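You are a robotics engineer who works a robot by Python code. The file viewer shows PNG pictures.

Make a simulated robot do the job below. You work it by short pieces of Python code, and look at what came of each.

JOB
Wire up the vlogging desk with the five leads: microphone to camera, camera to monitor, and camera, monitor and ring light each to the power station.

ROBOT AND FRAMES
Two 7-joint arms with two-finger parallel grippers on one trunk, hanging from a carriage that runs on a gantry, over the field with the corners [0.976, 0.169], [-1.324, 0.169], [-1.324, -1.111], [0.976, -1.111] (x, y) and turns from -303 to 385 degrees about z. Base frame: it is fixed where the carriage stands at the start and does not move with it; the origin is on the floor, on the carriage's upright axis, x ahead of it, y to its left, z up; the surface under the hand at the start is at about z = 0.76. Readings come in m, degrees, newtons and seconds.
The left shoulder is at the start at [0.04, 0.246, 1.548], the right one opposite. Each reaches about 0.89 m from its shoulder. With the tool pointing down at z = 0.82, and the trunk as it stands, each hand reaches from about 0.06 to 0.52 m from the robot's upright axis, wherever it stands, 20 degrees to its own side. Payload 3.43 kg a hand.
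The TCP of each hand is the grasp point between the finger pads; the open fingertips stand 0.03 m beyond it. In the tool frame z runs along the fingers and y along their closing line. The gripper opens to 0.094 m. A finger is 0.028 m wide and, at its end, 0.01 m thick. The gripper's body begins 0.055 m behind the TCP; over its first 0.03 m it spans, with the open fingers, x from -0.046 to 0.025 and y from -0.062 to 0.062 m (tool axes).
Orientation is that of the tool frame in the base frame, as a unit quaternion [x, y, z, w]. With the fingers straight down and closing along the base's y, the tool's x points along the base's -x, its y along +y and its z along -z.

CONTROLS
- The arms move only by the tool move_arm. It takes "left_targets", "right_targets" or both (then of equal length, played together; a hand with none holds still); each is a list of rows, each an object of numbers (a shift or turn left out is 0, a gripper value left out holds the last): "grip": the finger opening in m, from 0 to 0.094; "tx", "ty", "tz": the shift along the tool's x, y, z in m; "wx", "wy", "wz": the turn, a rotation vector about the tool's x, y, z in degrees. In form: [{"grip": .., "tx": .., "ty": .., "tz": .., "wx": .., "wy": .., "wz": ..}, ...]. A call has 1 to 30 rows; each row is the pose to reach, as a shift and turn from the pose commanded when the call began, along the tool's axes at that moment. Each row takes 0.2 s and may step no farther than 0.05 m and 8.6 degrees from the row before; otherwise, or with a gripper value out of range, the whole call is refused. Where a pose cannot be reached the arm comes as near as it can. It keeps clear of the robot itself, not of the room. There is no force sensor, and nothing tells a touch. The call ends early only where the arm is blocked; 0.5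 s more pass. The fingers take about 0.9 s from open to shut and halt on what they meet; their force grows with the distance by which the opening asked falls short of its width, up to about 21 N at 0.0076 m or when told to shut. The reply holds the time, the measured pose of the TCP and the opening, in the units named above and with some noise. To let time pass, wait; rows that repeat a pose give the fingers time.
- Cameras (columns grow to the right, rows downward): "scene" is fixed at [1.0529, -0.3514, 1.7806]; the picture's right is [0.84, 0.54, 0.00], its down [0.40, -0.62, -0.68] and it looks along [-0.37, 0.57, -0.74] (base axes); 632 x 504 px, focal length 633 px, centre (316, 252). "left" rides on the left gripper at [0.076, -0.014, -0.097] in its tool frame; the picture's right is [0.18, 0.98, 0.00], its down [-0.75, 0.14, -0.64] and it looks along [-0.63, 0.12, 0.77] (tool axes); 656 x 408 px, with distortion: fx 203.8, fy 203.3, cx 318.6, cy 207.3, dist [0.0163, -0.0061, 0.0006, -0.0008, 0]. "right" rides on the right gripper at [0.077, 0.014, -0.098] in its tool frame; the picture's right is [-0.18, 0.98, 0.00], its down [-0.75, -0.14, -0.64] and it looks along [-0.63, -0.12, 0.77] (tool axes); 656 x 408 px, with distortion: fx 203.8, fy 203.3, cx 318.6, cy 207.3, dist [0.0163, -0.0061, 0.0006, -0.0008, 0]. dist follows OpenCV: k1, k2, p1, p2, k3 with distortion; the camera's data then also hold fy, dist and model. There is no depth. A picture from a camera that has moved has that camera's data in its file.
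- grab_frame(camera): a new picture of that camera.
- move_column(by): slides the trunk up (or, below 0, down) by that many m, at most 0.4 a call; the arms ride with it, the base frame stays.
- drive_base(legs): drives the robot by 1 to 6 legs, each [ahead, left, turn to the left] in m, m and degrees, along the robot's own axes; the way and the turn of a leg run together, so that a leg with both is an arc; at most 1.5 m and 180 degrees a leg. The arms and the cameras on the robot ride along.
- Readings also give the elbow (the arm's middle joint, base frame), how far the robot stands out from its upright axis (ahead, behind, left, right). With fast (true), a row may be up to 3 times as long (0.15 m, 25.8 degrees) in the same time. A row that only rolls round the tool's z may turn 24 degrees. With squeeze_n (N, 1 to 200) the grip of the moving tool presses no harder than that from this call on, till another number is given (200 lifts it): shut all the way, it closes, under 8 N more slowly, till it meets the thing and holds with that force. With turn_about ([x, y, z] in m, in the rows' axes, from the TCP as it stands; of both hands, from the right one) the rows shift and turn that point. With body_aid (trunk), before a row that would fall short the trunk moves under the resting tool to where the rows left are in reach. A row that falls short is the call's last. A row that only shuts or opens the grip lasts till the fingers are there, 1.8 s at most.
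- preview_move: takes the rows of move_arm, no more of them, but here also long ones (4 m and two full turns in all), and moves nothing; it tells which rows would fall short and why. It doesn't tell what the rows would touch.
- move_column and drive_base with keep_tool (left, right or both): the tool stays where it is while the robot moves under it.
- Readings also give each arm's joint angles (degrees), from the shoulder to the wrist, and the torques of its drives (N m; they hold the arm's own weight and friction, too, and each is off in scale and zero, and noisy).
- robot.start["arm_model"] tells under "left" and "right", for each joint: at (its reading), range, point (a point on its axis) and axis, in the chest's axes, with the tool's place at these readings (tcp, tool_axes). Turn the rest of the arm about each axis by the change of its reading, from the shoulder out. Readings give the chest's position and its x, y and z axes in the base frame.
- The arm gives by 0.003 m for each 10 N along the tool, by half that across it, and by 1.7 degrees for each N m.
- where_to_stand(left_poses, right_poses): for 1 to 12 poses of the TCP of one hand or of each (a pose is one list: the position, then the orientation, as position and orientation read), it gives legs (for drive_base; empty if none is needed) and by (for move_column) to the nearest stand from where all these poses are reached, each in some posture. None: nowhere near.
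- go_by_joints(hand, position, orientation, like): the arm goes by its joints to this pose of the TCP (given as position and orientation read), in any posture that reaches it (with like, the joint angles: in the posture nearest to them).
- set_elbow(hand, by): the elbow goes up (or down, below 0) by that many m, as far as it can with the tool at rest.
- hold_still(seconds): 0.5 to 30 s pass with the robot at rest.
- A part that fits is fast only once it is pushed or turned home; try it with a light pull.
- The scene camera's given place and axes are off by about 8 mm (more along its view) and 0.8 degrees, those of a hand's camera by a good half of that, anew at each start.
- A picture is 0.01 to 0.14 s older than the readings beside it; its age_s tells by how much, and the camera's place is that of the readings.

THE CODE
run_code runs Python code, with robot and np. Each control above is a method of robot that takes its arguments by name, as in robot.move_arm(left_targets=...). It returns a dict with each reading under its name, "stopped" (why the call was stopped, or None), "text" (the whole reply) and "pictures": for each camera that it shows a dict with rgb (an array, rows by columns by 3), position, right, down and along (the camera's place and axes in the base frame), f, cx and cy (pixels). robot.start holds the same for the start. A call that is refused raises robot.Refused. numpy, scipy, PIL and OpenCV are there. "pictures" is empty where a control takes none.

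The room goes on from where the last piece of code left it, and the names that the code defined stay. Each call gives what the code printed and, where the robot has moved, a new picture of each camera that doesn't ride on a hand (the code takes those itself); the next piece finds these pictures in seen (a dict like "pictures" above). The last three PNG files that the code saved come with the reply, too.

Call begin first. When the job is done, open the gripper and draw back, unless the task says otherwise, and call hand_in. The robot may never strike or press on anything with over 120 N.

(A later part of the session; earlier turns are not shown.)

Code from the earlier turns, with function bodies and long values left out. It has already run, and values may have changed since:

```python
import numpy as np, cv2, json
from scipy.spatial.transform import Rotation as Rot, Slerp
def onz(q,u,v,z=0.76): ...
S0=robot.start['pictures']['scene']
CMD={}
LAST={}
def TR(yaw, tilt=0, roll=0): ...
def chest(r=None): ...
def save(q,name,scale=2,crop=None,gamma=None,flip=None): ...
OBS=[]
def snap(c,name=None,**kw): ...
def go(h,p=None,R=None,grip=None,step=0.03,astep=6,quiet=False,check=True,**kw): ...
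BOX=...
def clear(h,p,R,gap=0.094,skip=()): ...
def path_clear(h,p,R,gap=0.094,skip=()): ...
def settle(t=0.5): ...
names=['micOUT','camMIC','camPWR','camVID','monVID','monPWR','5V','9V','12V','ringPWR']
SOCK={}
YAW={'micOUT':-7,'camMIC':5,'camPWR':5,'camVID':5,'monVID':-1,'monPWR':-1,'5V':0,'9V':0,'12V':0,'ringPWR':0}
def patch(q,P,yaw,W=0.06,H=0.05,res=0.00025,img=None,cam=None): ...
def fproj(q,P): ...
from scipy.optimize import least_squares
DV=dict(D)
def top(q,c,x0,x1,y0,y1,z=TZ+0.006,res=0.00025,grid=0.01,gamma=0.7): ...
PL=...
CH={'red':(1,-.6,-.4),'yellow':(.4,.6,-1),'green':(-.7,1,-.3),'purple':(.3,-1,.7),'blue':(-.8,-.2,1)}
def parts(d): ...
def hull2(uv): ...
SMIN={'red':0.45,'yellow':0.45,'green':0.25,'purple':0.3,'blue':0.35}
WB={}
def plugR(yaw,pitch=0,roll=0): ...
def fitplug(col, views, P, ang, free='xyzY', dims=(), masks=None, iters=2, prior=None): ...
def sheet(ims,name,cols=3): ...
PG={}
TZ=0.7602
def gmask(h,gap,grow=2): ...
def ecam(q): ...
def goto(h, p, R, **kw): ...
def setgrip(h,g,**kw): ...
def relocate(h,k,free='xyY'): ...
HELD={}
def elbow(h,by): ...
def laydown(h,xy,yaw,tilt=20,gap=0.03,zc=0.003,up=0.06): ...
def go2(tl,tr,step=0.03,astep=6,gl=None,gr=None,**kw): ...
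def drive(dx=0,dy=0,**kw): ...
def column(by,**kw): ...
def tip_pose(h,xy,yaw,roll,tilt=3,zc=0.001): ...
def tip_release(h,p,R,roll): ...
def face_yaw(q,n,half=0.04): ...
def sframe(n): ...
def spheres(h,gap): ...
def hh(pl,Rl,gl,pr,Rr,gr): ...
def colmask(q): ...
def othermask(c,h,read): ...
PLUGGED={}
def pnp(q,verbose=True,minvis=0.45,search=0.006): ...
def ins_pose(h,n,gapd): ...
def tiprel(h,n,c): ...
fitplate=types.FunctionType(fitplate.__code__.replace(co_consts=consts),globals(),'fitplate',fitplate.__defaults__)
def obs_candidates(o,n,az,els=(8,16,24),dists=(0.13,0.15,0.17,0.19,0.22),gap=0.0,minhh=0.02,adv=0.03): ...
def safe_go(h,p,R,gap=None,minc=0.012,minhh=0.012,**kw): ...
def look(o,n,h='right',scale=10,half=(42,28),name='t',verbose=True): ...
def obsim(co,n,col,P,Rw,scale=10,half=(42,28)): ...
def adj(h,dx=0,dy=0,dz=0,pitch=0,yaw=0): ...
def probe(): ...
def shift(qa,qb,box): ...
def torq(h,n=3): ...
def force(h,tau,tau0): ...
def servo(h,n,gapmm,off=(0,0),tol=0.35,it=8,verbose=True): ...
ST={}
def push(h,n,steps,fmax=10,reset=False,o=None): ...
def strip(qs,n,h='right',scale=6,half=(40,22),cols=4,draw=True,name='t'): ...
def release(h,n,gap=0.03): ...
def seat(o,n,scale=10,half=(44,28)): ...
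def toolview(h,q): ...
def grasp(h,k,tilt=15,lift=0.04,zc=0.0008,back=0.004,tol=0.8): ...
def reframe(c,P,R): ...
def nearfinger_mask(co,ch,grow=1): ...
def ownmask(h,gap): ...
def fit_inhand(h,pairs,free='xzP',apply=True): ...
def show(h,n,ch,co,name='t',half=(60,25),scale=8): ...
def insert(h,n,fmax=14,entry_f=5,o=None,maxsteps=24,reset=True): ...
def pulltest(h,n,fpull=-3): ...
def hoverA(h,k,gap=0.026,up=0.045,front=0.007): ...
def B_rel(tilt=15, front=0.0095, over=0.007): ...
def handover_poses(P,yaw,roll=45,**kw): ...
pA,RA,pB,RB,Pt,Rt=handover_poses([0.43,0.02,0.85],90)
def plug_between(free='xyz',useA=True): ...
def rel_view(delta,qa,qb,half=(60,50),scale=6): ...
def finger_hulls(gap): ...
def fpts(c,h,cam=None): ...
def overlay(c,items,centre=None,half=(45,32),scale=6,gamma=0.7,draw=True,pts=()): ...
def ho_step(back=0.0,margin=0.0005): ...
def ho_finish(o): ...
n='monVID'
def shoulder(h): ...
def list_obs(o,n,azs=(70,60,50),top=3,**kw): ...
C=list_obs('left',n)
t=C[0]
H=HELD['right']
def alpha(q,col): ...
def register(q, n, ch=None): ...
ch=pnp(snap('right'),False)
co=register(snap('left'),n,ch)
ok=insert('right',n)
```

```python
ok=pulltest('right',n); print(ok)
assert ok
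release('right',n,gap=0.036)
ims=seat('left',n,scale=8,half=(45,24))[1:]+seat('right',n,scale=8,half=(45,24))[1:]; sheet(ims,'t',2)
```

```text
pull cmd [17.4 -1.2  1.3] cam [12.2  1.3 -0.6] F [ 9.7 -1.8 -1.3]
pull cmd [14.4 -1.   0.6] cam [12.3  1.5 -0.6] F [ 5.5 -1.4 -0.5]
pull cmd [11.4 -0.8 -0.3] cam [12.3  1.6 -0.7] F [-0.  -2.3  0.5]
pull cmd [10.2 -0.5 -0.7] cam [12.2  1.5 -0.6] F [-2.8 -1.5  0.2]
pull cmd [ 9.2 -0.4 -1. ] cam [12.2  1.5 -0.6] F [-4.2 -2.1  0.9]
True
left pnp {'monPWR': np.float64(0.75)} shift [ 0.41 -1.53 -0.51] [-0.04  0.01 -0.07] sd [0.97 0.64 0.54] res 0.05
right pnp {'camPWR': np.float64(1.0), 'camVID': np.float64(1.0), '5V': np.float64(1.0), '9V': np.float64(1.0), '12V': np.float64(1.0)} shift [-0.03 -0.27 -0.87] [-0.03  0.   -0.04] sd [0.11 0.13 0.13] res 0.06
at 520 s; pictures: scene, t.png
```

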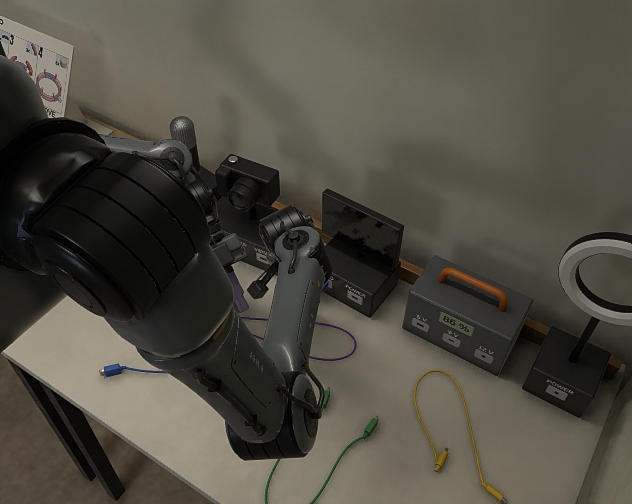

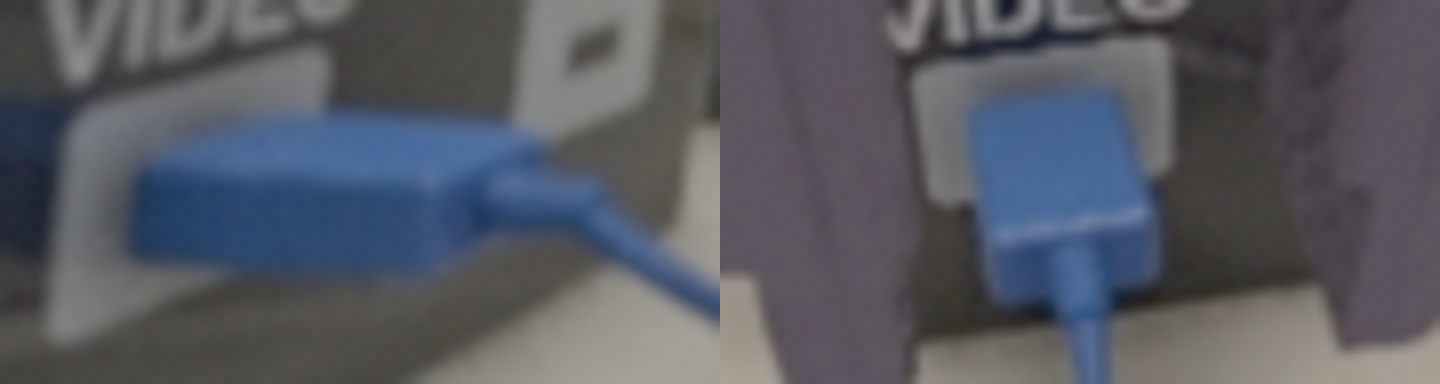

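```python
DEV={'mic':['micOUT'],'cam':['camMIC','camPWR','camVID'],'mon':['monVID','monPWR'],'ps':['5V','9V','12V'],'ring':['ringPWR']}
SOCK0={k:v.copy() for k,v in SOCK.items()}
def resurvey(dev,qs):
    ns=DEV[dev]; saved=list(names); cs=[]
    for q in qs:
        names[:]=[k for k in saved if k not in ns]; c=pnp(q,False); names[:]=saved
        D={}
        for k in ns:
            d=fitplate(q,k,cam=c,mask=c['mask'],search=0,minvis=0.4)
            if d and d['rms']<0.15*d['con']: D[k]=d
        cs.append((c,D)); print(len(c['D']),{k:round(d['vis'],2) for k,d in D.items()})
    c0=np.mean([SOCK[k] for k in ns],0)
    pos=lambda x,k:c0+Rot.from_euler('z',x[2]).apply(SOCK[k]-c0)+[x[0],x[1],0]
    f=lambda x:np.r_[np.concatenate([(fproj(c,pos(x,k))[0]-d['uv'])*(1 if d['vis']>.9 else .4) for c,D in cs for k,d in D.items()]),x[2]*0.5]
    s=least_squares(f,np.zeros(3),x_scale=[1e-3,1e-3,1e-2]); print(dev,'shift mm',np.round(s.x[:2]*1000,2),'yaw',round(np.degrees(s.x[2]),2),'res',np.round(np.abs(s.fun).max(),2))
    new={k:pos(s.x,k) for k in ns}; SOCK.update(new)
    for k in ns: YAW[k]+=np.degrees(s.x[2])
    print({k:(SOCK[k],round(YAW[k],2)) for k in ns})
safe_go('left',[0.44,0.13,0.93],TR(30,35))
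qs=[]
for p,a in(([0.70,0.24,0.86],(90,25)),([0.66,0.22,0.85],(75,30)),([0.72,0.22,0.86],(110,30))):
    safe_go('right',p,TR(*a),gap=0.094,quiet=True); settle(); qs.append(snap('right'))
resurvey('mon',qs)
```

```text
left at [0.4422 0.1277 0.9297] err mm [ 2.2 -2.3 -0.3] ang 0.31 gap 0.0 J [7.4, 43.2, -55.0, 118.2, -31.7, -41.4, 41.5]
4 {'monPWR': np.float64(1.0)}
2 {'monPWR': np.float64(1.0)}
4 {'monPWR': np.float64(1.0)}
mon shift mm [-1.74  1.08] yaw 0.0 res 0.23
{'monVID': (array([0.6379, 0.3431, 0.8019]), np.float64(-1.55)), 'monPWR': (array([0.7098, 0.3412, 0.8019]), np.float64(-1.55))}
at 528 s; pictures: scene
```

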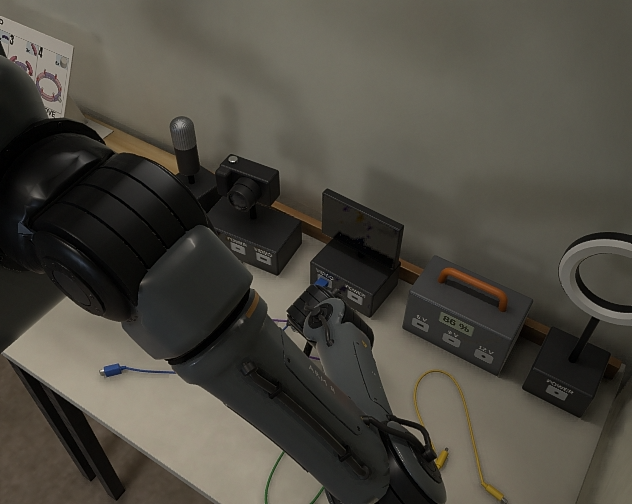

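```python
SOCK['monVID']=SOCK0['monVID']+[-0.0016,0.0027,0]; d=SOCK['monPWR']-SOCK['monVID']; YAW['monVID']=YAW['monPWR']=np.degrees(np.arctan2(d[1],d[0])); print(YAW['monPWR'])
DV.update({q['id']:None for q in qs})
def face_yaw2(q,n,half=0.05,off=0):
    c=pnp(q,False); P0=SOCK[n]-[0,0,0.04]+sframe(n).apply([0,-off,0]); pa,A,B,uv=patch(q,P0,YAW[n],2*half,0.012,0.0002,cam=c)
    g=cv2.GaussianBlur(pa.astype(np.float32).mean(2),(0,0),2); gy=np.gradient(g,axis=0); k=gy.argmax(0); j=np.arange(len(k))
    ok=~c['mask'][np.clip(uv[k,j,1].astype(int),0,407),np.clip(uv[k,j,0].astype(int),0,655)]
    P=np.array([onz(c,*uv[k[j],j],TZ+0.002) for j in range(0,len(k),4) if ok[j]]); m=np.ones(len(P),bool)
    for i in range(3): a=np.polyfit(P[m,0],P[m,1],1); r=P[:,1]-np.polyval(a,P[:,0]); m=np.abs(r)<2*r[m].std()
    return round(np.degrees(np.arctan(a[0])),2),round(r[m].std()*1000,2),m.sum()
print([face_yaw2(q,'monPWR',0.06,-0.036) for q in qs])
def scene_xy(u,v,z=None): return onz(S0,u,v,TZ+0.006 if z is None else z)+[0.018,-0.002,0]
print(scene_xy(103,372),scene_xy(122,369))
safe_go('right',[0.76,0.2,0.93],TR(90,20),gap=0.034,quiet=True)
drive(-0.06,-0.17)
safe_go('left',[0.37,-0.03,0.88],TR(150,5),gap=0.05); settle()
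c=ecam(snap('left')); save(top(c,c,0.32,0.52,-0.12,0.04,z=TZ+0.01,res=0.0003),'t',1)
```

```text
-2.843339165906992
[(np.float64(-2.67), np.float64(0.21), np.int64(131)), (np.float64(-2.58), np.float64(0.23), np.int64(119)), (np.float64(-2.8), np.float64(0.25), np.int64(135))]
[ 0.395  -0.0386  0.7662] [ 0.4199 -0.0147  0.7662]
drive None [0.4409, -0.3594, 90.1] [ 0.3793 -0.0478  0.93  ] [0.6955 0.0259 0.9292] [0.405, 0.094, 0.539, 0.563]
left at [ 0.3713 -0.0285  0.8803] err mm [1.3 1.5 0.3] ang 0.22 gap 0.0501 J [-3.5, 10.4, -41.7, 101.8, 11.0, -93.2, 91.0]
at 538 s; pictures: scene, t.png
```

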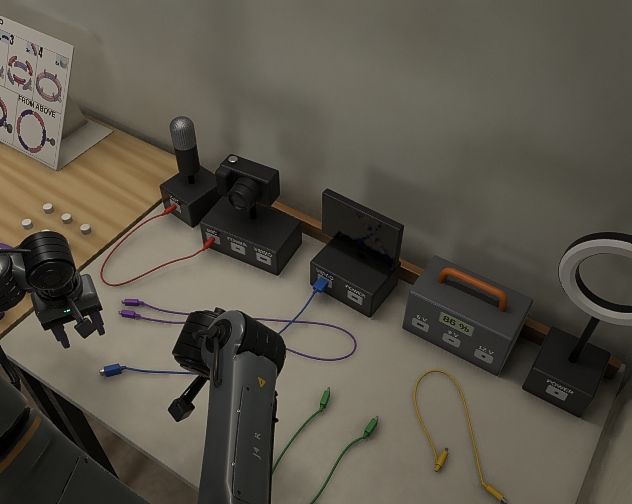

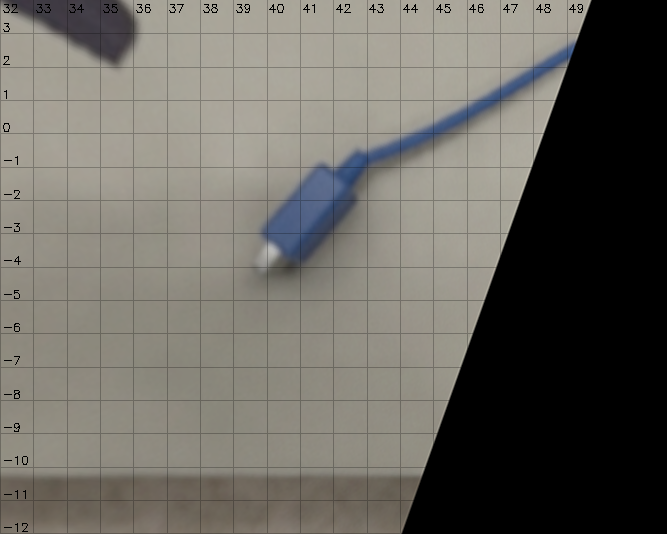

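```python
YAW['monVID']=YAW['monPWR']=-2.7
PG['b2']=('blue',np.array([0.404,-0.035,TZ+0.0101]),np.array([231.,0,90]))
im0=relocate('left','b2')
safe_go('left',[0.39,-0.04,0.87],TR(195,0),gap=0.026,quiet=True)
im=hoverA('left','b2')
ims=grasp('left','b2',tilt=0,zc=0.002,back=0.007-0.028,lift=0.04,tol=1.2); sheet([im]+ims,'u')
assert LAST['left_finger_gap']>0.008
def ho_start(dy=0.375,z=0.85,margin=0.0025):
    global Pt,Rt
    c,_=chest(); w=PL[HELD['left']['col']]['w']/1000
    pA,RA,pB,RB,Pt,Rt=handover_poses([c[0]+0.008,c[1]+dy,z],90)
    safe_go('left',pA,RA); settle()
    pre=pB-RB.apply([0,0,0.035])
    safe_go('right',pre+[0.08,0,0.04],TR(90,15,25),gap=w+0.014,quiet=True)
    safe_go('right',pre,RB,minhh=0.005); settle()
    o=ho_step(back=0.014,margin=margin); return o
safe_go('left',[0.42,0.0,0.87],TR(160,0),quiet=True)
safe_go('left',[0.43,0.03,0.88],TR(110,0,-10),quiet=True)
drive(0,0.04)
o=ho_start(); sheet(o[4],'t')
```

```text
b2 [ 0.4042 -0.0344  0.7703] [228.6   0.   90. ] moved [0.2 0.6 0. ] e 0.15 J [-3.5, 10.5, -41.7, 101.8, 11.0, -93.2, 91.0]
b2 [ 0.4048 -0.0341  0.7703] [228.8   0.   90. ] moved [0.6 0.2 0. ] e 0.128 J [-5.3, 0.4, -41.6, 90.7, 41.7, -85.2, 138.3]
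no plates
grasp err (along, side, up) [-0.4  1.5  1.3] plates 0
no plates
grasp err (along, side, up) [-1.2 -0.7 -0.6] plates 0
no plates
grasp err (along, side, up) [ 1.2  0.6 -0.3] plates 0
gap 0.0111 0.0111 plug in tool [ 8.2  0.  21.6]
drive None [0.4411, -0.3154, 90.1] [0.4306 0.071  0.8804] [0.6956 0.0661 0.9284] [0.435, 0.094, 0.309, 0.563]
left at [0.4327 0.0637 0.8651] err mm [-1.6 -1.9 -0.2] ang 0.37 gap 0.0112 J [8.0, 10.9, -22.3, 76.9, -66.8, -29.1, 84.8]
right at [0.4879 0.0164 0.8863] err mm [ 1.4 -1.2 -0.6] ang 0.31 gap 0.0343 J [-6.5, 28.7, -32.4, 102.2, -39.7, -23.7, 88.4]
plug rel. to seat [  6.4  -0.5 -13.2]
at 566 s; pictures: scene, u.png, t.png
```

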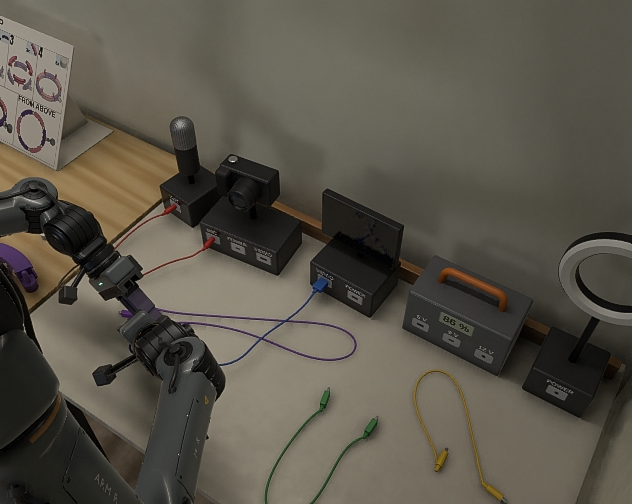

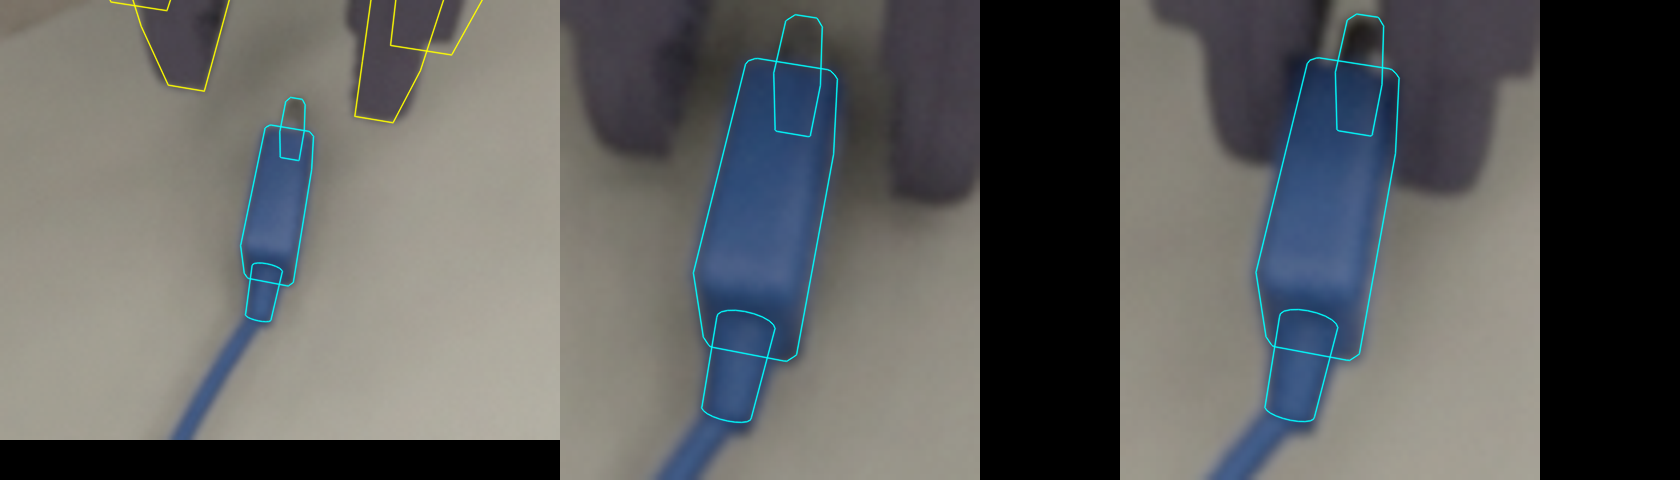

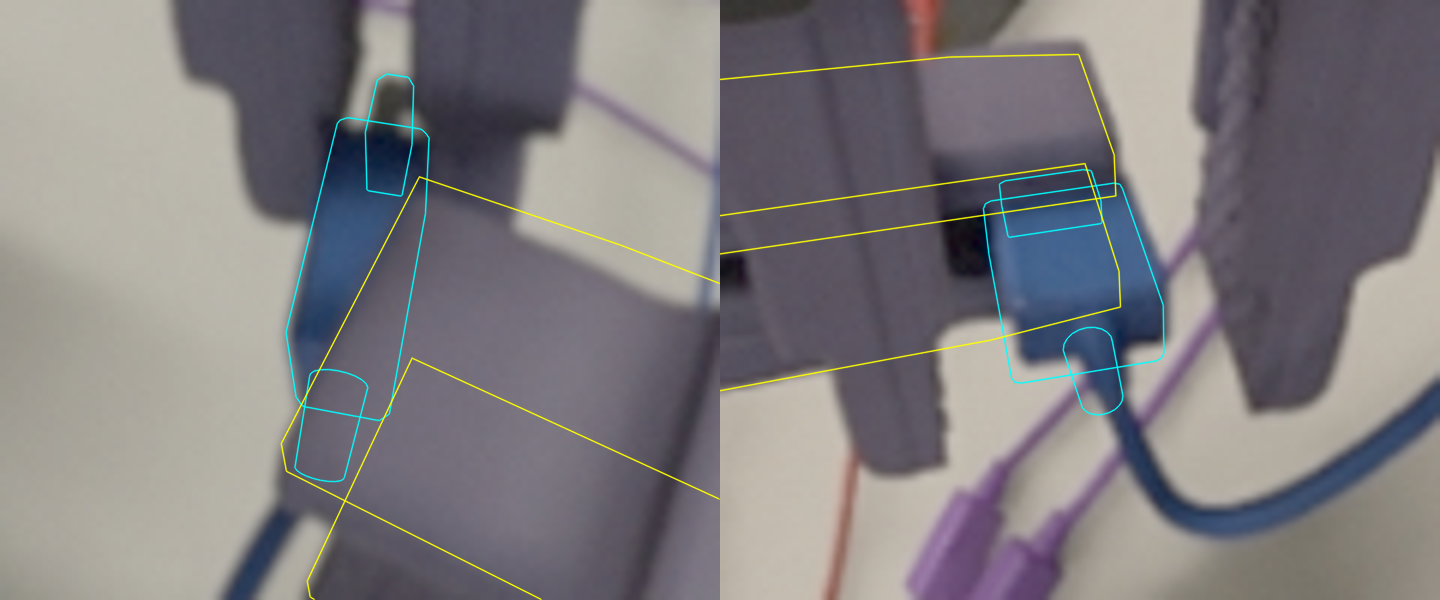

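```python
DELTA=np.array([0.0,-2.0,0.0])
o=ho_step(margin=0.001); sheet(o[4],'u')
assert abs(o[3][1])<2 and -0.8<o[3][0]<3 and abs(o[3][2])<2.5
sheet(ho_finish(o),'t')
```

```text
plug rel. to seat [0.8 0.2 0.5]
right gap 0.0198
right gap 0.0198
at 573 s; pictures: scene, u.png, t.png
```

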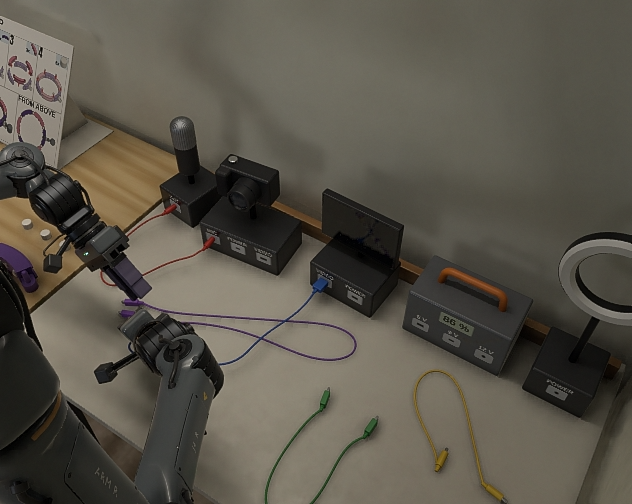

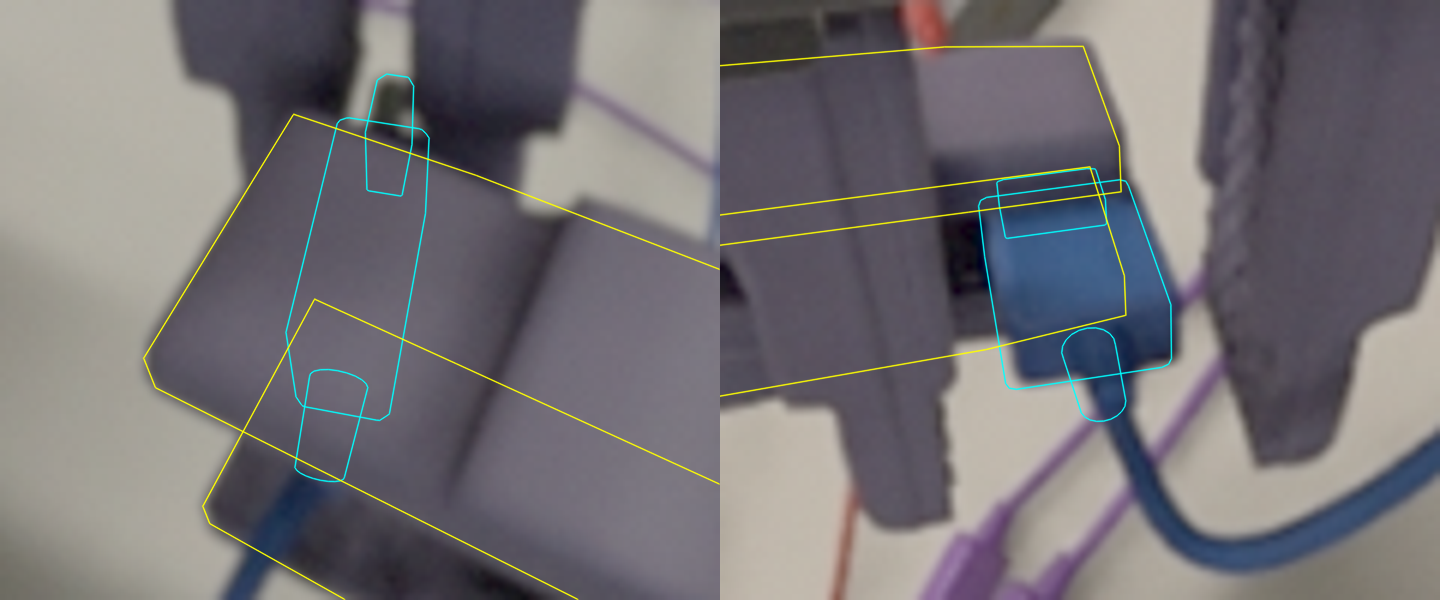

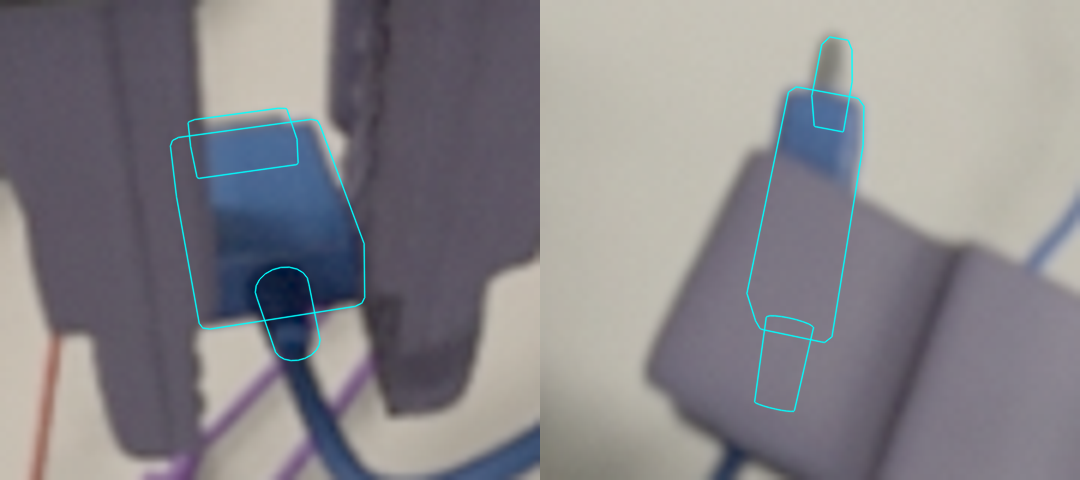

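```python
def plugbox():
    for k in PLUGGED: BOX['plug'+k]=(list(SOCK[k]+[-0.014,-0.06,-0.04]),list(SOCK[k]+[0.014,0,0.008]))
plugbox()
def insert(h,n,fmax=13,entry_f=5,maxsteps=24,reset=True):
    Rs=sframe(n); l=PL[HELD[h]['col']]['l']; home=0
    if reset:
        c=pnp(snap(h),False); ST.update(tau0=torq(h),t0=tiprel(h,n,c)[0],cmd=np.zeros(3)); ST['t']=ST['t0']; ST['F']=np.zeros(3)
    for i in range(maxsteps):
        F=ST['F']; t0=ST['t']; lat=np.where(np.abs(F[1:])>1.2,np.clip(-F[1:]*0.15,-0.7,0.7),0)
        d=np.r_[1.2 if t0[0]<2.5 else 1.5,lat]
        go(h,CMD[h][0]+Rs.apply(d)/1000,step=0.003,quiet=True,check=False); ST['cmd']+=d
        F=Rs.inv().apply(force(h,torq(h,2),ST['tau0'])); c=pnp(snap(h),False); t,a=tiprel(h,n,c); ST.update(F=F,t=t)
        print('cmd',np.round(ST['t0']+ST['cmd'],1),'cam',np.round(t,1),'F',np.round(F,1),len(c['D']))
        if t[0]<2.0 and F[0]>entry_f: print('BLOCKED at entry'); return False
        if t[0]>l-1.0 and t[0]-t0[0]<0.4: home+=1
        if home>=1 and F[0]>10 or home>=3: print('home at',round(t[0],1),'of',l); return True
        if F[0]>fmax: print('force limit at depth',round(t[0],1),'of',l); return False
        if t[0]>l+3: print('too deep?'); return False
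    return False
def observe(n,t,way,half=(45,18),scale=10,free='xz'):
    safe_go('left',*way,quiet=True); safe_go('left',t[7],t[8]); settle()
    ch=pnp(snap('right')); co=register(snap('left'),n,ch); print(tiprel('right',n,ch))
    fit_inhand('right',[(ch,co)],free=free); show('right',n,ch,co,half=half,scale=scale); print(tiprel('right',n,ch)); return ch,co
safe_go('left',[0.25,0.05,0.93],TR(70,25),gap=0.0,quiet=True)
safe_go('right',[0.55,0.07,0.87],TR(90,15),quiet=True)
drive(-0.05,0.13)
n='camVID'; p,R=ins_pose('right',n,0.012)
safe_go('right',p-sframe(n).apply([0.03,0,-0.01]),R); settle()
goto('right',p,R,step=0.015,quiet=True); settle()
print(clear('right',*ins_pose('right',n,-0.010),0.02,skip=('cam',)))
C=list_obs('left',n,top=2)
```

```text
drive None [0.391, -0.193, 90.3] [0.1967 0.1749 0.9291] [0.4988 0.1977 0.8688] [0.416, 0.094, 0.546, 0.439]
right at [0.5076 0.2416 0.8303] err mm [-1.4 -1.8  0.7] ang 0.19 gap 0.0198 J [15.9, 23.4, -47.3, 85.0, -38.4, -61.4, 79.8]
(np.float64(0.0025591536751974897), 'camH', 39)
0 az 70 [  1.484  24.      0.26  -24.4    60.      0.048   0.026] [0.4165 0.174  0.9261] 0.58
1 az 70 [  1.359   8.      0.23  -24.4    60.      0.042   0.037] [0.4253 0.1782 0.8523] 0.63
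2 az 60 [  1.359   8.      0.23  -14.4    60.      0.044   0.026] [0.451  0.1671 0.8523] 0.61
3 az 60 [  1.202   8.      0.26  -14.4    60.      0.049   0.038] [0.4268 0.1498 0.8565] 0.6
4 az 50 [ 1.202  8.     0.26  -4.4   60.     0.049  0.022] [0.4574 0.1394 0.8565] 0.58
5 az 50 [ 1.083  8.     0.26  -4.4   50.     0.043  0.03 ] [0.4586 0.1393 0.8327] 0.58
at 583 s; pictures: scene
```

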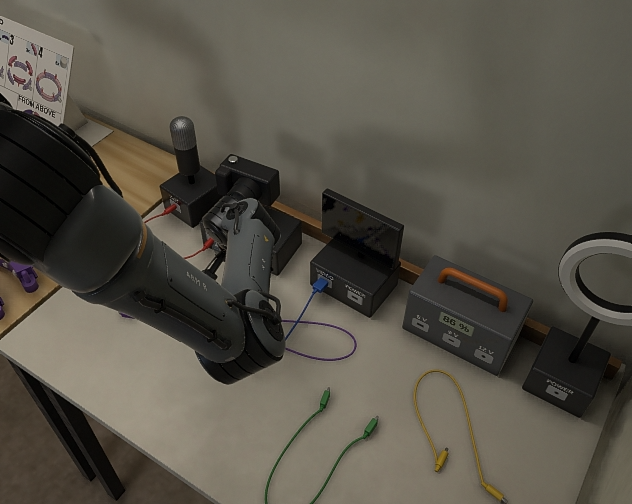

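```python
ch,co=observe(n,C[2],([0.34,0.13,0.92],TR(30,40)))
```

```text
left at [0.4486 0.1663 0.8536] err mm [-2.4 -0.8  1.3] ang 0.41 gap 0.0 J [28.9, 15.1, -62.4, 59.9, -54.7, 12.3, -1.8]
right pnp {'camPWR': np.float64(0.93), 'monPWR': np.float64(1.0), '5V': np.float64(0.62)} shift [ 0.06 -0.39 -0.28] [-0.   -0.02 -0.1 ] sd [0.12 0.13 0.14] res 0.11
register shift mm [ 0.45 -0.58  0.09] rms/con 0.21 vis 0.94
(array([-10.9393,  -0.9639,  -0.2256]), array([0.1563, 0.1239, 0.1048]))
in-hand change mm [0.69 0.   0.12] deg [0. 0. 0.] e 0.155
(array([-10.2538,  -0.9623,  -0.1084]), array([0.1563, 0.1239, 0.1048]))
at 588 s; pictures: scene, t.png
```

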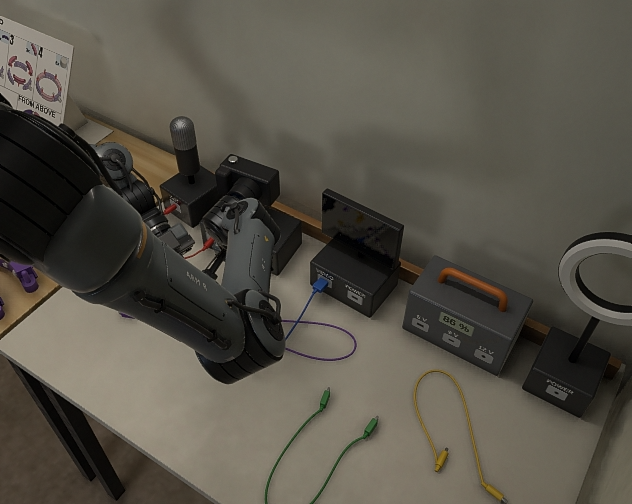

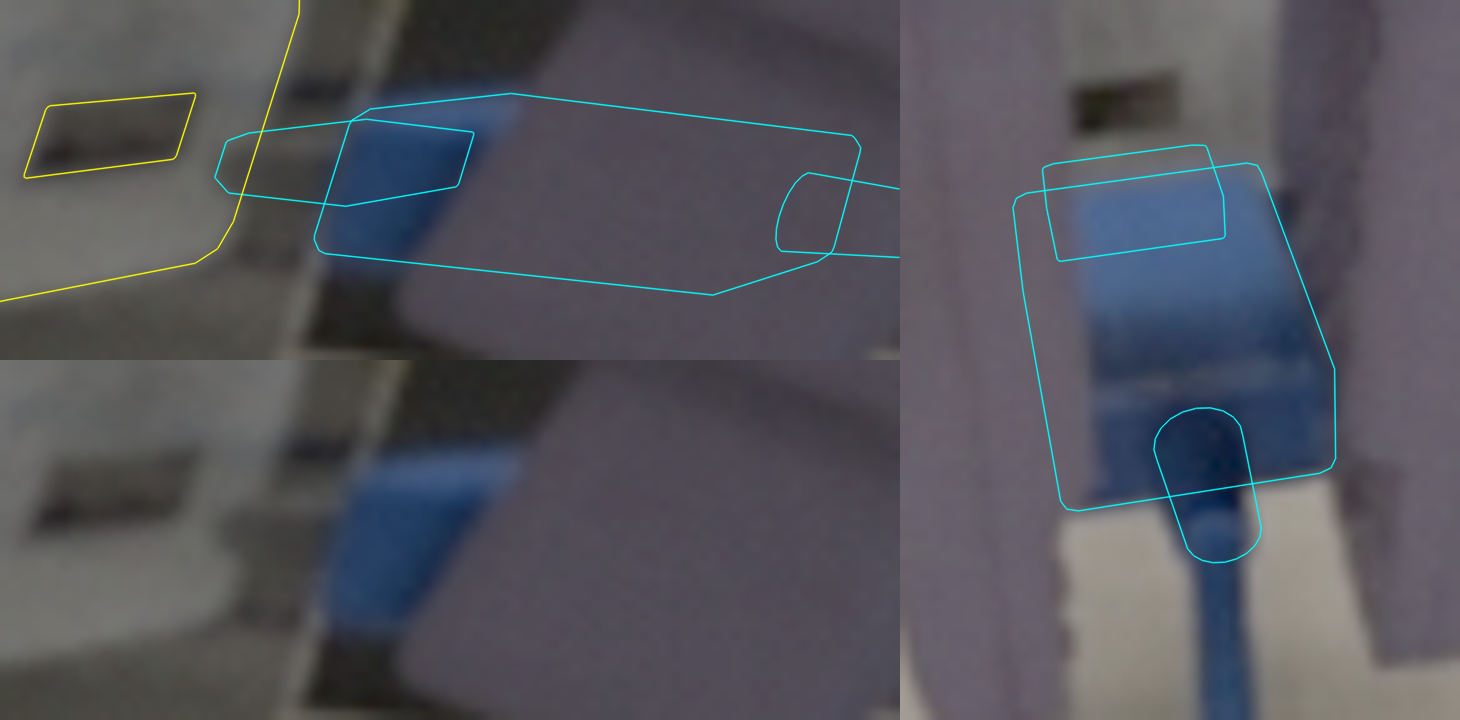

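```python
adj('right',dx=-0.3,dz=-0.25,dy=0.15)
def finish(n,gap):
    c=servo('right',n,2.5,tol=0.45,it=6,verbose=False); print('start',np.round(tiprel('right',n,c)[0],2))
    ok=insert('right',n)
    if not ok:
        ch=pnp(snap('right'),False); co=ecam(snap('left')); show('right',n,ch,co,half=(45,18),scale=10); return False
    ok=pulltest('right',n); print('held',ok)
    if not ok: return False
    release('right',n,gap=gap); plugbox()
    sheet(seat('left',n,scale=8,half=(45,24))[1:]+seat('right',n,scale=8,half=(45,24))[1:],'t',2); return True
print(finish(n,0.036))
```

```text
start [-2.07 -0.05 -0.16]
cmd [-0.9 -0.1 -0.2] cam [-2.1 -0.1 -0.2] F [-0.2  0.   0.3] 2
cmd [ 0.3 -0.1 -0.2] cam [-0.9  0.4  0.6] F [ 0.  -0.   0.2] 2
cmd [ 1.5 -0.1 -0.2] cam [0.8 0.2 0.5] F [1.4 0.6 0.1] 2
cmd [ 2.7 -0.1 -0.2] cam [1.6 0.1 0.5] F [ 3.1  0.6 -0.8] 2
cmd [ 3.9 -0.1 -0.2] cam [1.8 0.2 0.4] F [ 3.5  1.5 -1.1] 2
cmd [ 5.1 -0.3 -0.2] cam [2.3 0.1 0.5] F [ 6.1  2.6 -4.4] 2
cmd [ 6.3 -0.7  0.5] cam [ 3.7 -0.1  0.4] F [ 5.9  1.5 -2.6] 2
cmd [ 7.8 -0.9  0.9] cam [ 3.9 -0.2  0.5] F [ 7.9  1.1 -3. ] 2
cmd [ 9.3 -0.9  1.4] cam [ 4.  -0.2  0.5] F [ 8.5  1.2 -3.5] 2
cmd [10.8 -0.9  1.9] cam [ 4.7 -0.2  0.5] F [10.6  2.2 -4.8] 2
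cmd [12.3 -1.2  2.6] cam [ 4.8 -0.2  0.5] F [10.8  2.1 -3.2] 2
cmd [13.8 -1.5  3.1] cam [ 7.1 -0.2  0.5] F [7.7 0.4 0.1] 2
cmd [15.3 -1.5  3.1] cam [ 8.7 -0.3  0.3] F [ 8.3  0.6 -1.9] 2
cmd [16.8 -1.5  3.3] cam [ 8.7 -0.3  0.3] F [10.1  0.6 -1.4] 2
home at 8.7 of 9
pull cmd [13.8 -1.6  2.6] cam [ 8.7 -0.3  0.4] F [ 4.5 -0.2  1.5]
pull cmd [10.9 -1.6  1.6] cam [ 8.9 -0.2  0.3] F [2.9 0.3 0.9]
pull cmd [ 8.7 -1.6  0.8] cam [ 8.8 -0.3  0.4] F [-2.5 -0.5  4.2]
pull cmd [ 7.7 -1.5 -0. ] cam [ 8.8 -0.2  0.4] F [-2.1 -1.   1.3]
pull cmd [ 6.7 -1.4 -0.5] cam [ 8.7 -0.3  0.4] F [-3.4 -0.4 -0.4]
held True
left pnp {'camPWR': np.float64(0.55)} shift [0.03 0.05 0.29] [ 0.01  0.   -0.  ] sd [0.69 0.75 0.37] res 0.01
right pnp {'camPWR': np.float64(0.54), 'monPWR': np.float64(1.0), '5V': np.float64(1.0)} shift [ 0.86  0.34 -0.68] [-0.   -0.07 -0.13] sd [0.14 0.25 0.24] res 0.09
True
at 623 s; pictures: scene, t.png
```

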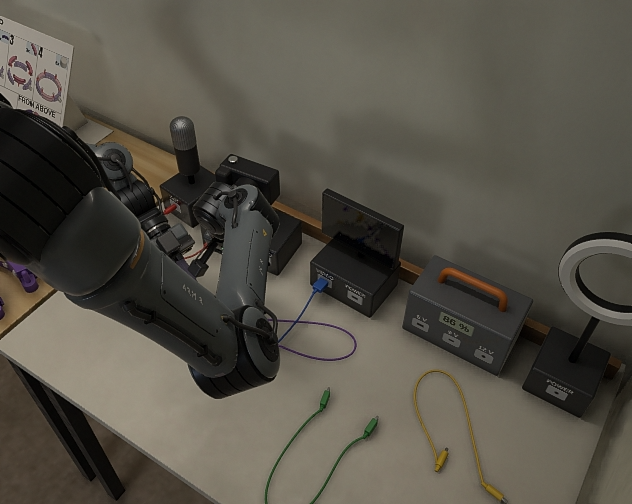

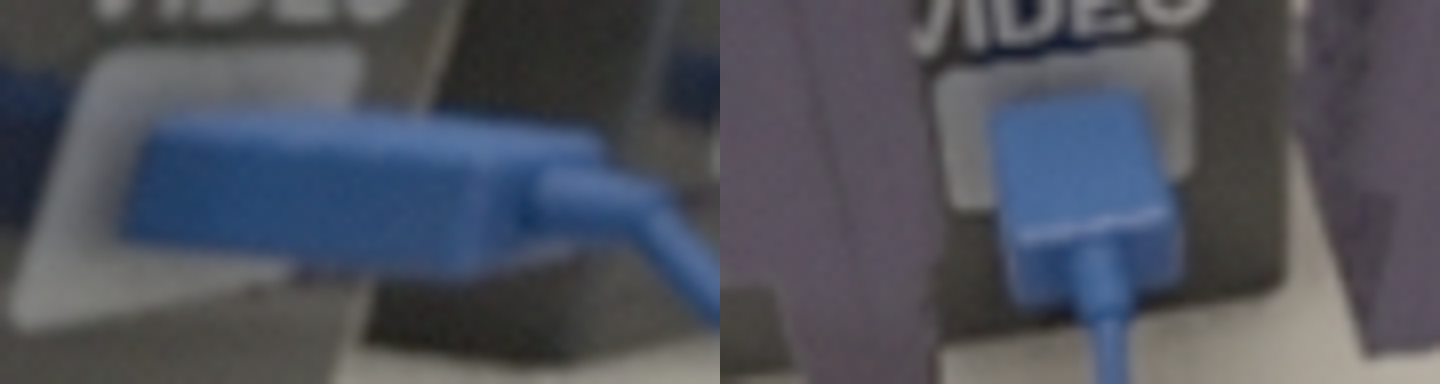

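```python
safe_go('left',[0.33,0.11,0.93],TR(30,35),quiet=True); safe_go('left',[0.2,0.1,0.95],TR(80,20))
safe_go('right',[0.55,0.12,0.99],TR(90,5),gap=0.094); settle()
c=pnp(snap('right')); save(top(c,c,0.2,0.95,-0.05,0.36,z=TZ+0.003,res=0.0005,grid=0.05),'t',1)
```

```text
left at [0.2009 0.0993 0.9521] err mm [ 0.9 -0.7  2.1] ang 0.22 gap 0.0 J [-14.0, 38.5, -24.5, 128.6, -55.6, -69.7, 87.6]
right at [0.5507 0.1219 0.991 ] err mm [0.7 1.9 1. ] ang 0.48 gap 0.094 J [-19.7, 2.0, -12.4, 128.2, -13.4, -104.0, 25.8]
no plates
at 631 s; pictures: scene, t.png
```

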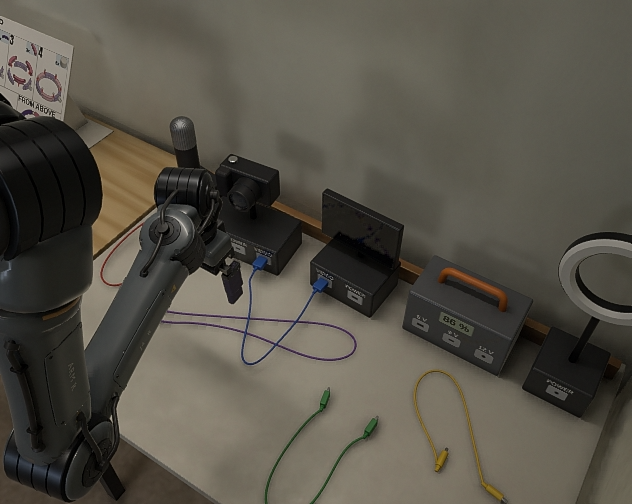

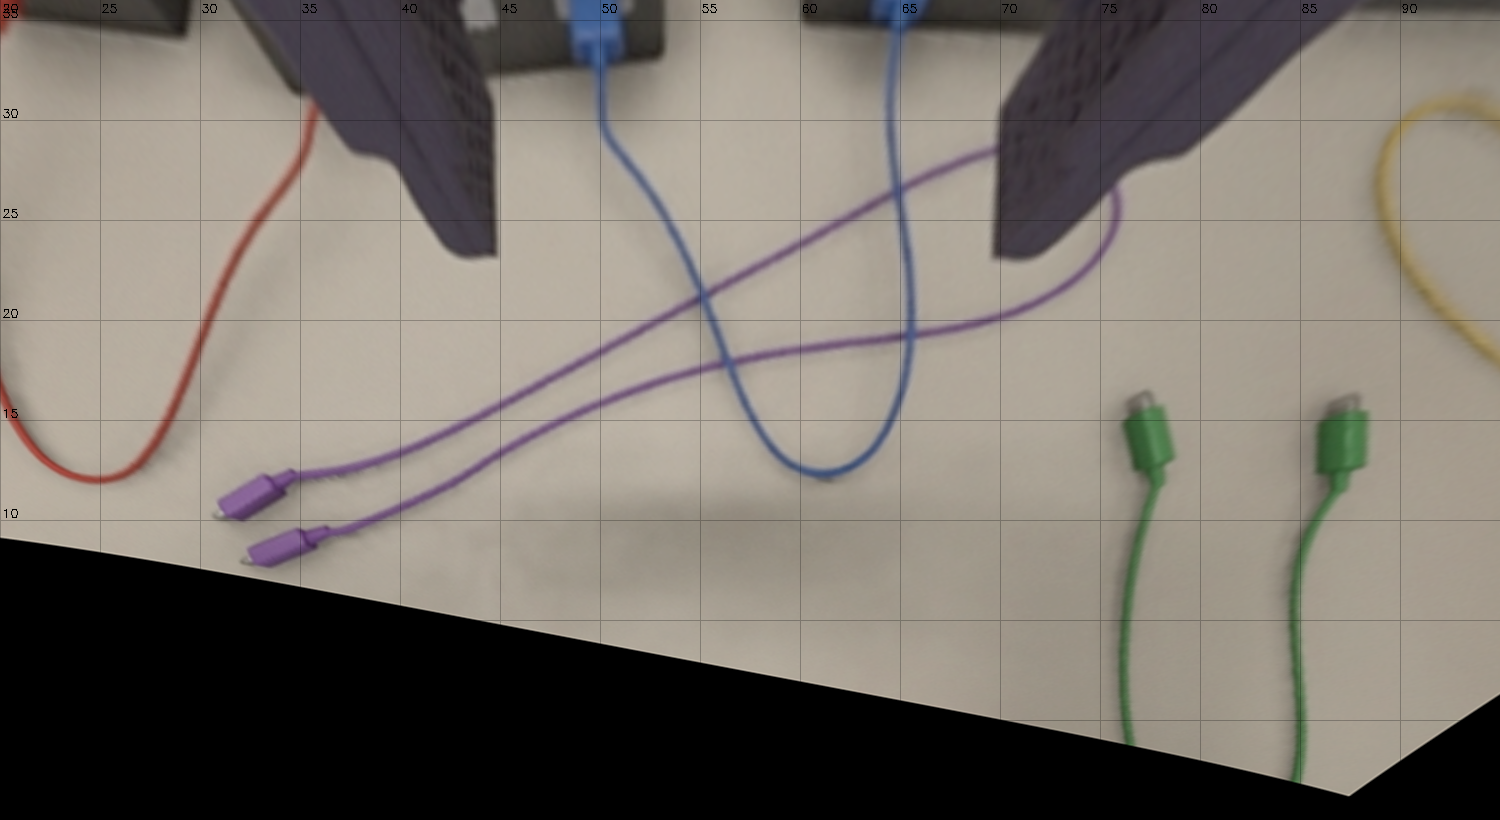

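```python
BT=dict(tilt=20)
_hp=handover_poses
def handover_poses(P,yaw,roll=45): return _hp(P,yaw,roll,**BT)
safe_go('right',[0.66,0.16,0.94],TR(90,20),gap=0.03,quiet=True)
drive(0.02,-0.10)
PG['p1']=('purple',np.array([0.3175,0.1025,TZ+0.0067]),np.array([210.,0,90])); PG['p2']=('purple',np.array([0.330,0.081,TZ+0.0067]),np.array([200.,0,90]))
safe_go('left',[0.28,0.08,0.87],TR(150,5),gap=0.03,quiet=True); settle(); vA=ecam(snap('left'))
im=hoverA('left','p1',gap=0.018); vB=ecam(OBS[-1]); im2=relocate('left','p2')
o=fitplug('purple',[vA,vB],PG['p1'][1],PG['p1'][2],'xyzY',('L','w','t'),masks=[gmask('left',vA['gap']),gmask('left',vB['gap'])]); print(o)
print('p2 in p1 frame',plugR(PG['p1'][2][0]).inv().apply(PG['p2'][1]-PG['p1'][1])*1000)
sheet([im,im2],'t')
```

```text
drive None [0.4125, -0.2892, 90.0] [0.2222 0.0014 0.9514] [0.682  0.0595 0.9416] [0.371, 0.141, 0.53, 0.322]
p1 [0.3186 0.1034 0.7669] [210.5   0.   90. ] moved [1.1 0.9 0. ] e 0.13 J [-1.8, 1.2, -22.9, 88.0, -3.4, -86.0, 146.0]
p2 [0.3322 0.0796 0.7669] [202.6   0.   90. ] moved [ 2.2 -1.4  0. ] e 0.144 J [-1.8, 1.2, -22.9, 88.0, -3.4, -86.0, 146.0]
(array([0.3182, 0.1031, 0.7666]), array([210.3583,   0.    ,  90.    ]), {'L': np.float64(28.08685114054607), 'w': np.float64(10.912921959802574), 't': np.float64(9.753005151575481), 'rnd': False, 'l': 7, 'tw': 8.4, 'tt': 2.6}, np.float64(0.14584164760938245))
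p2 in p1 frame [ 0.2614 27.405   0.    ]
at 642 s; pictures: scene, t.png
```

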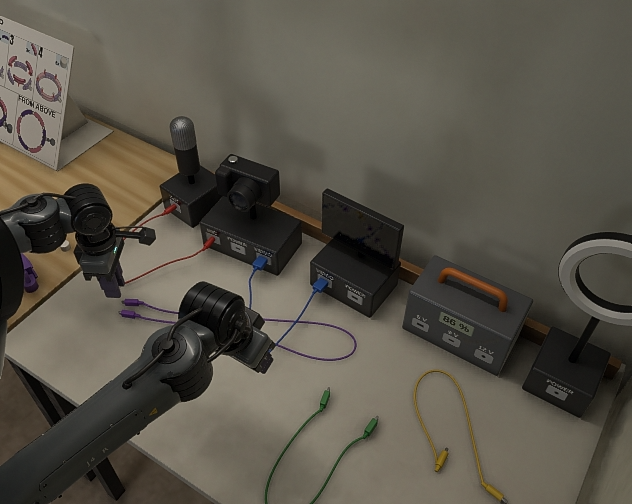

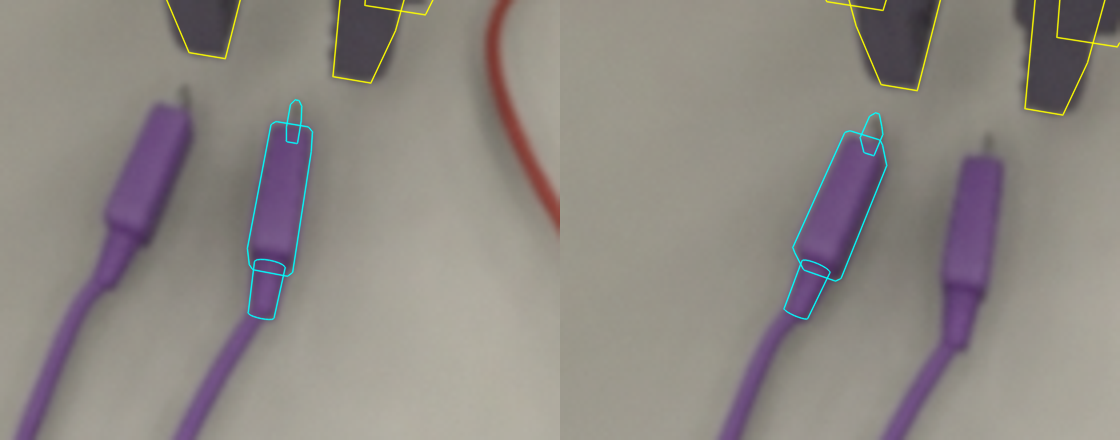

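```python
PL['purple'].update(w=12.8,t=9.3); PG['p1'][1][2]=PG['p2'][1][2]=TZ+0.0064
ims=grasp('left','p1',tilt=0,zc=0.0015,back=0.007-0.028,lift=0.04,tol=1.2); sheet(ims,'u')
assert LAST['left_finger_gap']>0.006
safe_go('left',[0.36,0.10,0.87],TR(150,0),quiet=True)
safe_go('left',[0.40,0.10,0.88],TR(110,0,-10),quiet=True)
DELTA=np.array([0.0,-1.3,0.0])
o=ho_start(); sheet(o[4],'t')
```

```text
no plates
grasp err (along, side, up) [-1.5  0.1 -0.8] plates 0
no plates
grasp err (along, side, up) [-0.2  0.3  0.1] plates 0
gap 0.0087 0.0087 plug in tool [ 6.9  0.  25.2]
left at [0.4014 0.0934 0.8699] err mm [0.  0.7 2.1] ang 0.32 gap 0.0088 J [4.6, -0.8, -3.9, 74.8, -76.1, -43.7, 75.5]
right at [0.4535 0.0417 0.8836] err mm [-0.6  0.8 -1.3] ang 0.39 gap 0.0261 J [-19.4, 9.5, -11.4, 102.2, -46.3, -31.9, 67.0]
plug rel. to seat [  7.4  -2.3 -12.4]
at 663 s; pictures: scene, u.png, t.png
```

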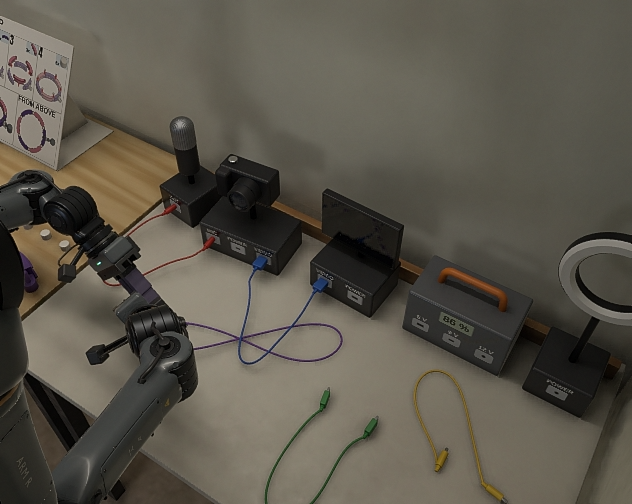

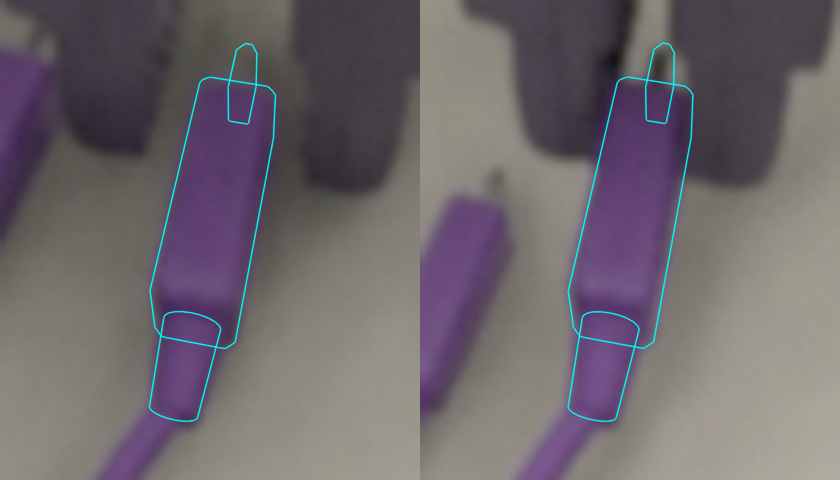

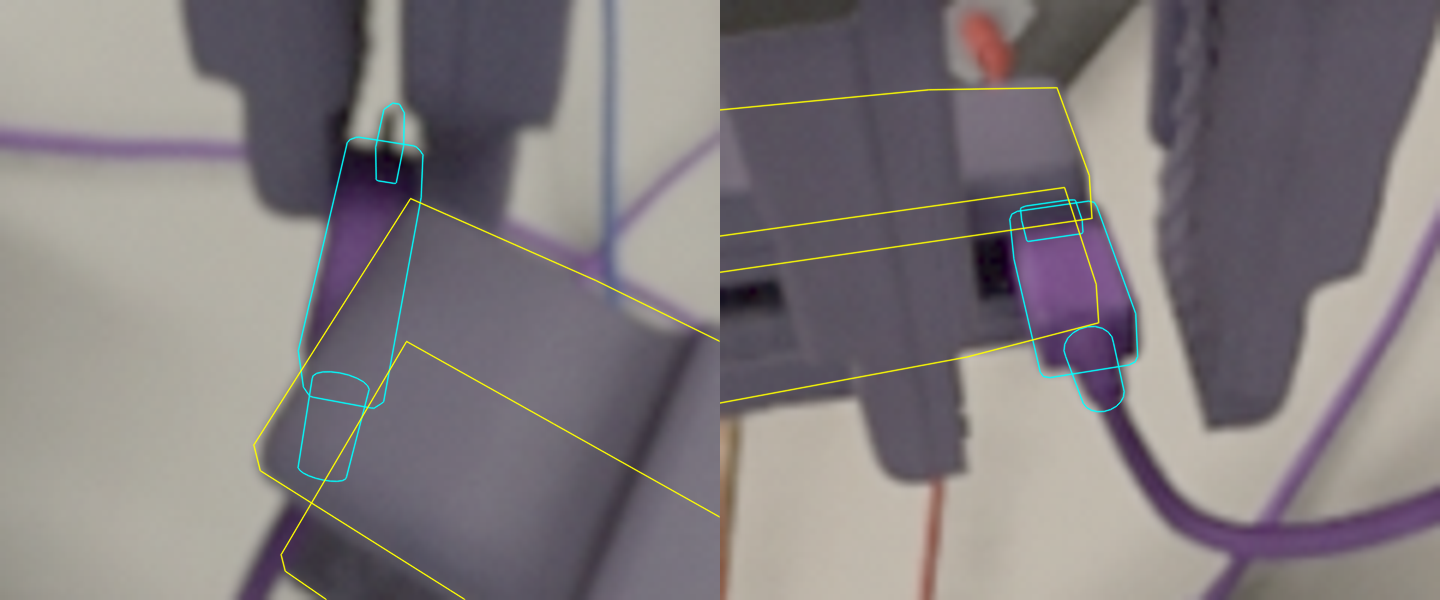

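```python
PL['purple'].update(t=8.8)
o=ho_step(margin=0.001)
if abs(o[3][1])>1.2: o=ho_step(margin=0.001)
assert abs(o[3][1])<2 and -0.8<o[3][0]<3 and abs(o[3][2])<2.5
sheet(ho_finish(o),'u')
safe_go('left',[0.24,0.07,0.93],TR(70,25),gap=0.0,quiet=True)
safe_go('right',[0.48,0.10,0.87],TR(90,20),quiet=True)
drive(-0.07,0.10)
n='camPWR'; p,R=ins_pose('right',n,0.012)
safe_go('right',p-sframe(n).apply([0.045,0,-0.012]),R); settle()
print(path_clear('right',p,R,0.013),clear('right',*ins_pose('right',n,-0.008),0.026,skip=('cam',)))
```

```text
plug rel. to seat [ 1.7  3.  -1.5]
plug rel. to seat [ 0.2 -0.9  1.1]
right gap 0.0131
right gap 0.0131
drive None [0.3413, -0.1897, 90.2] [0.1695 0.1696 0.9306] [0.4089 0.1988 0.8714] [0.412, 0.094, 0.54, 0.412]
right at [0.4517 0.2245 0.8269] err mm [ 3.1  1.6 -2.2] ang 0.1 gap 0.0131 J [1.9, 18.5, -39.6, 90.6, -7.6, -63.5, 44.5]
(np.float64(0.015383277335315027), 'cam', 1) (np.float64(0.0107271208459102), 'camH', 32)
at 678 s; pictures: scene, u.png
```

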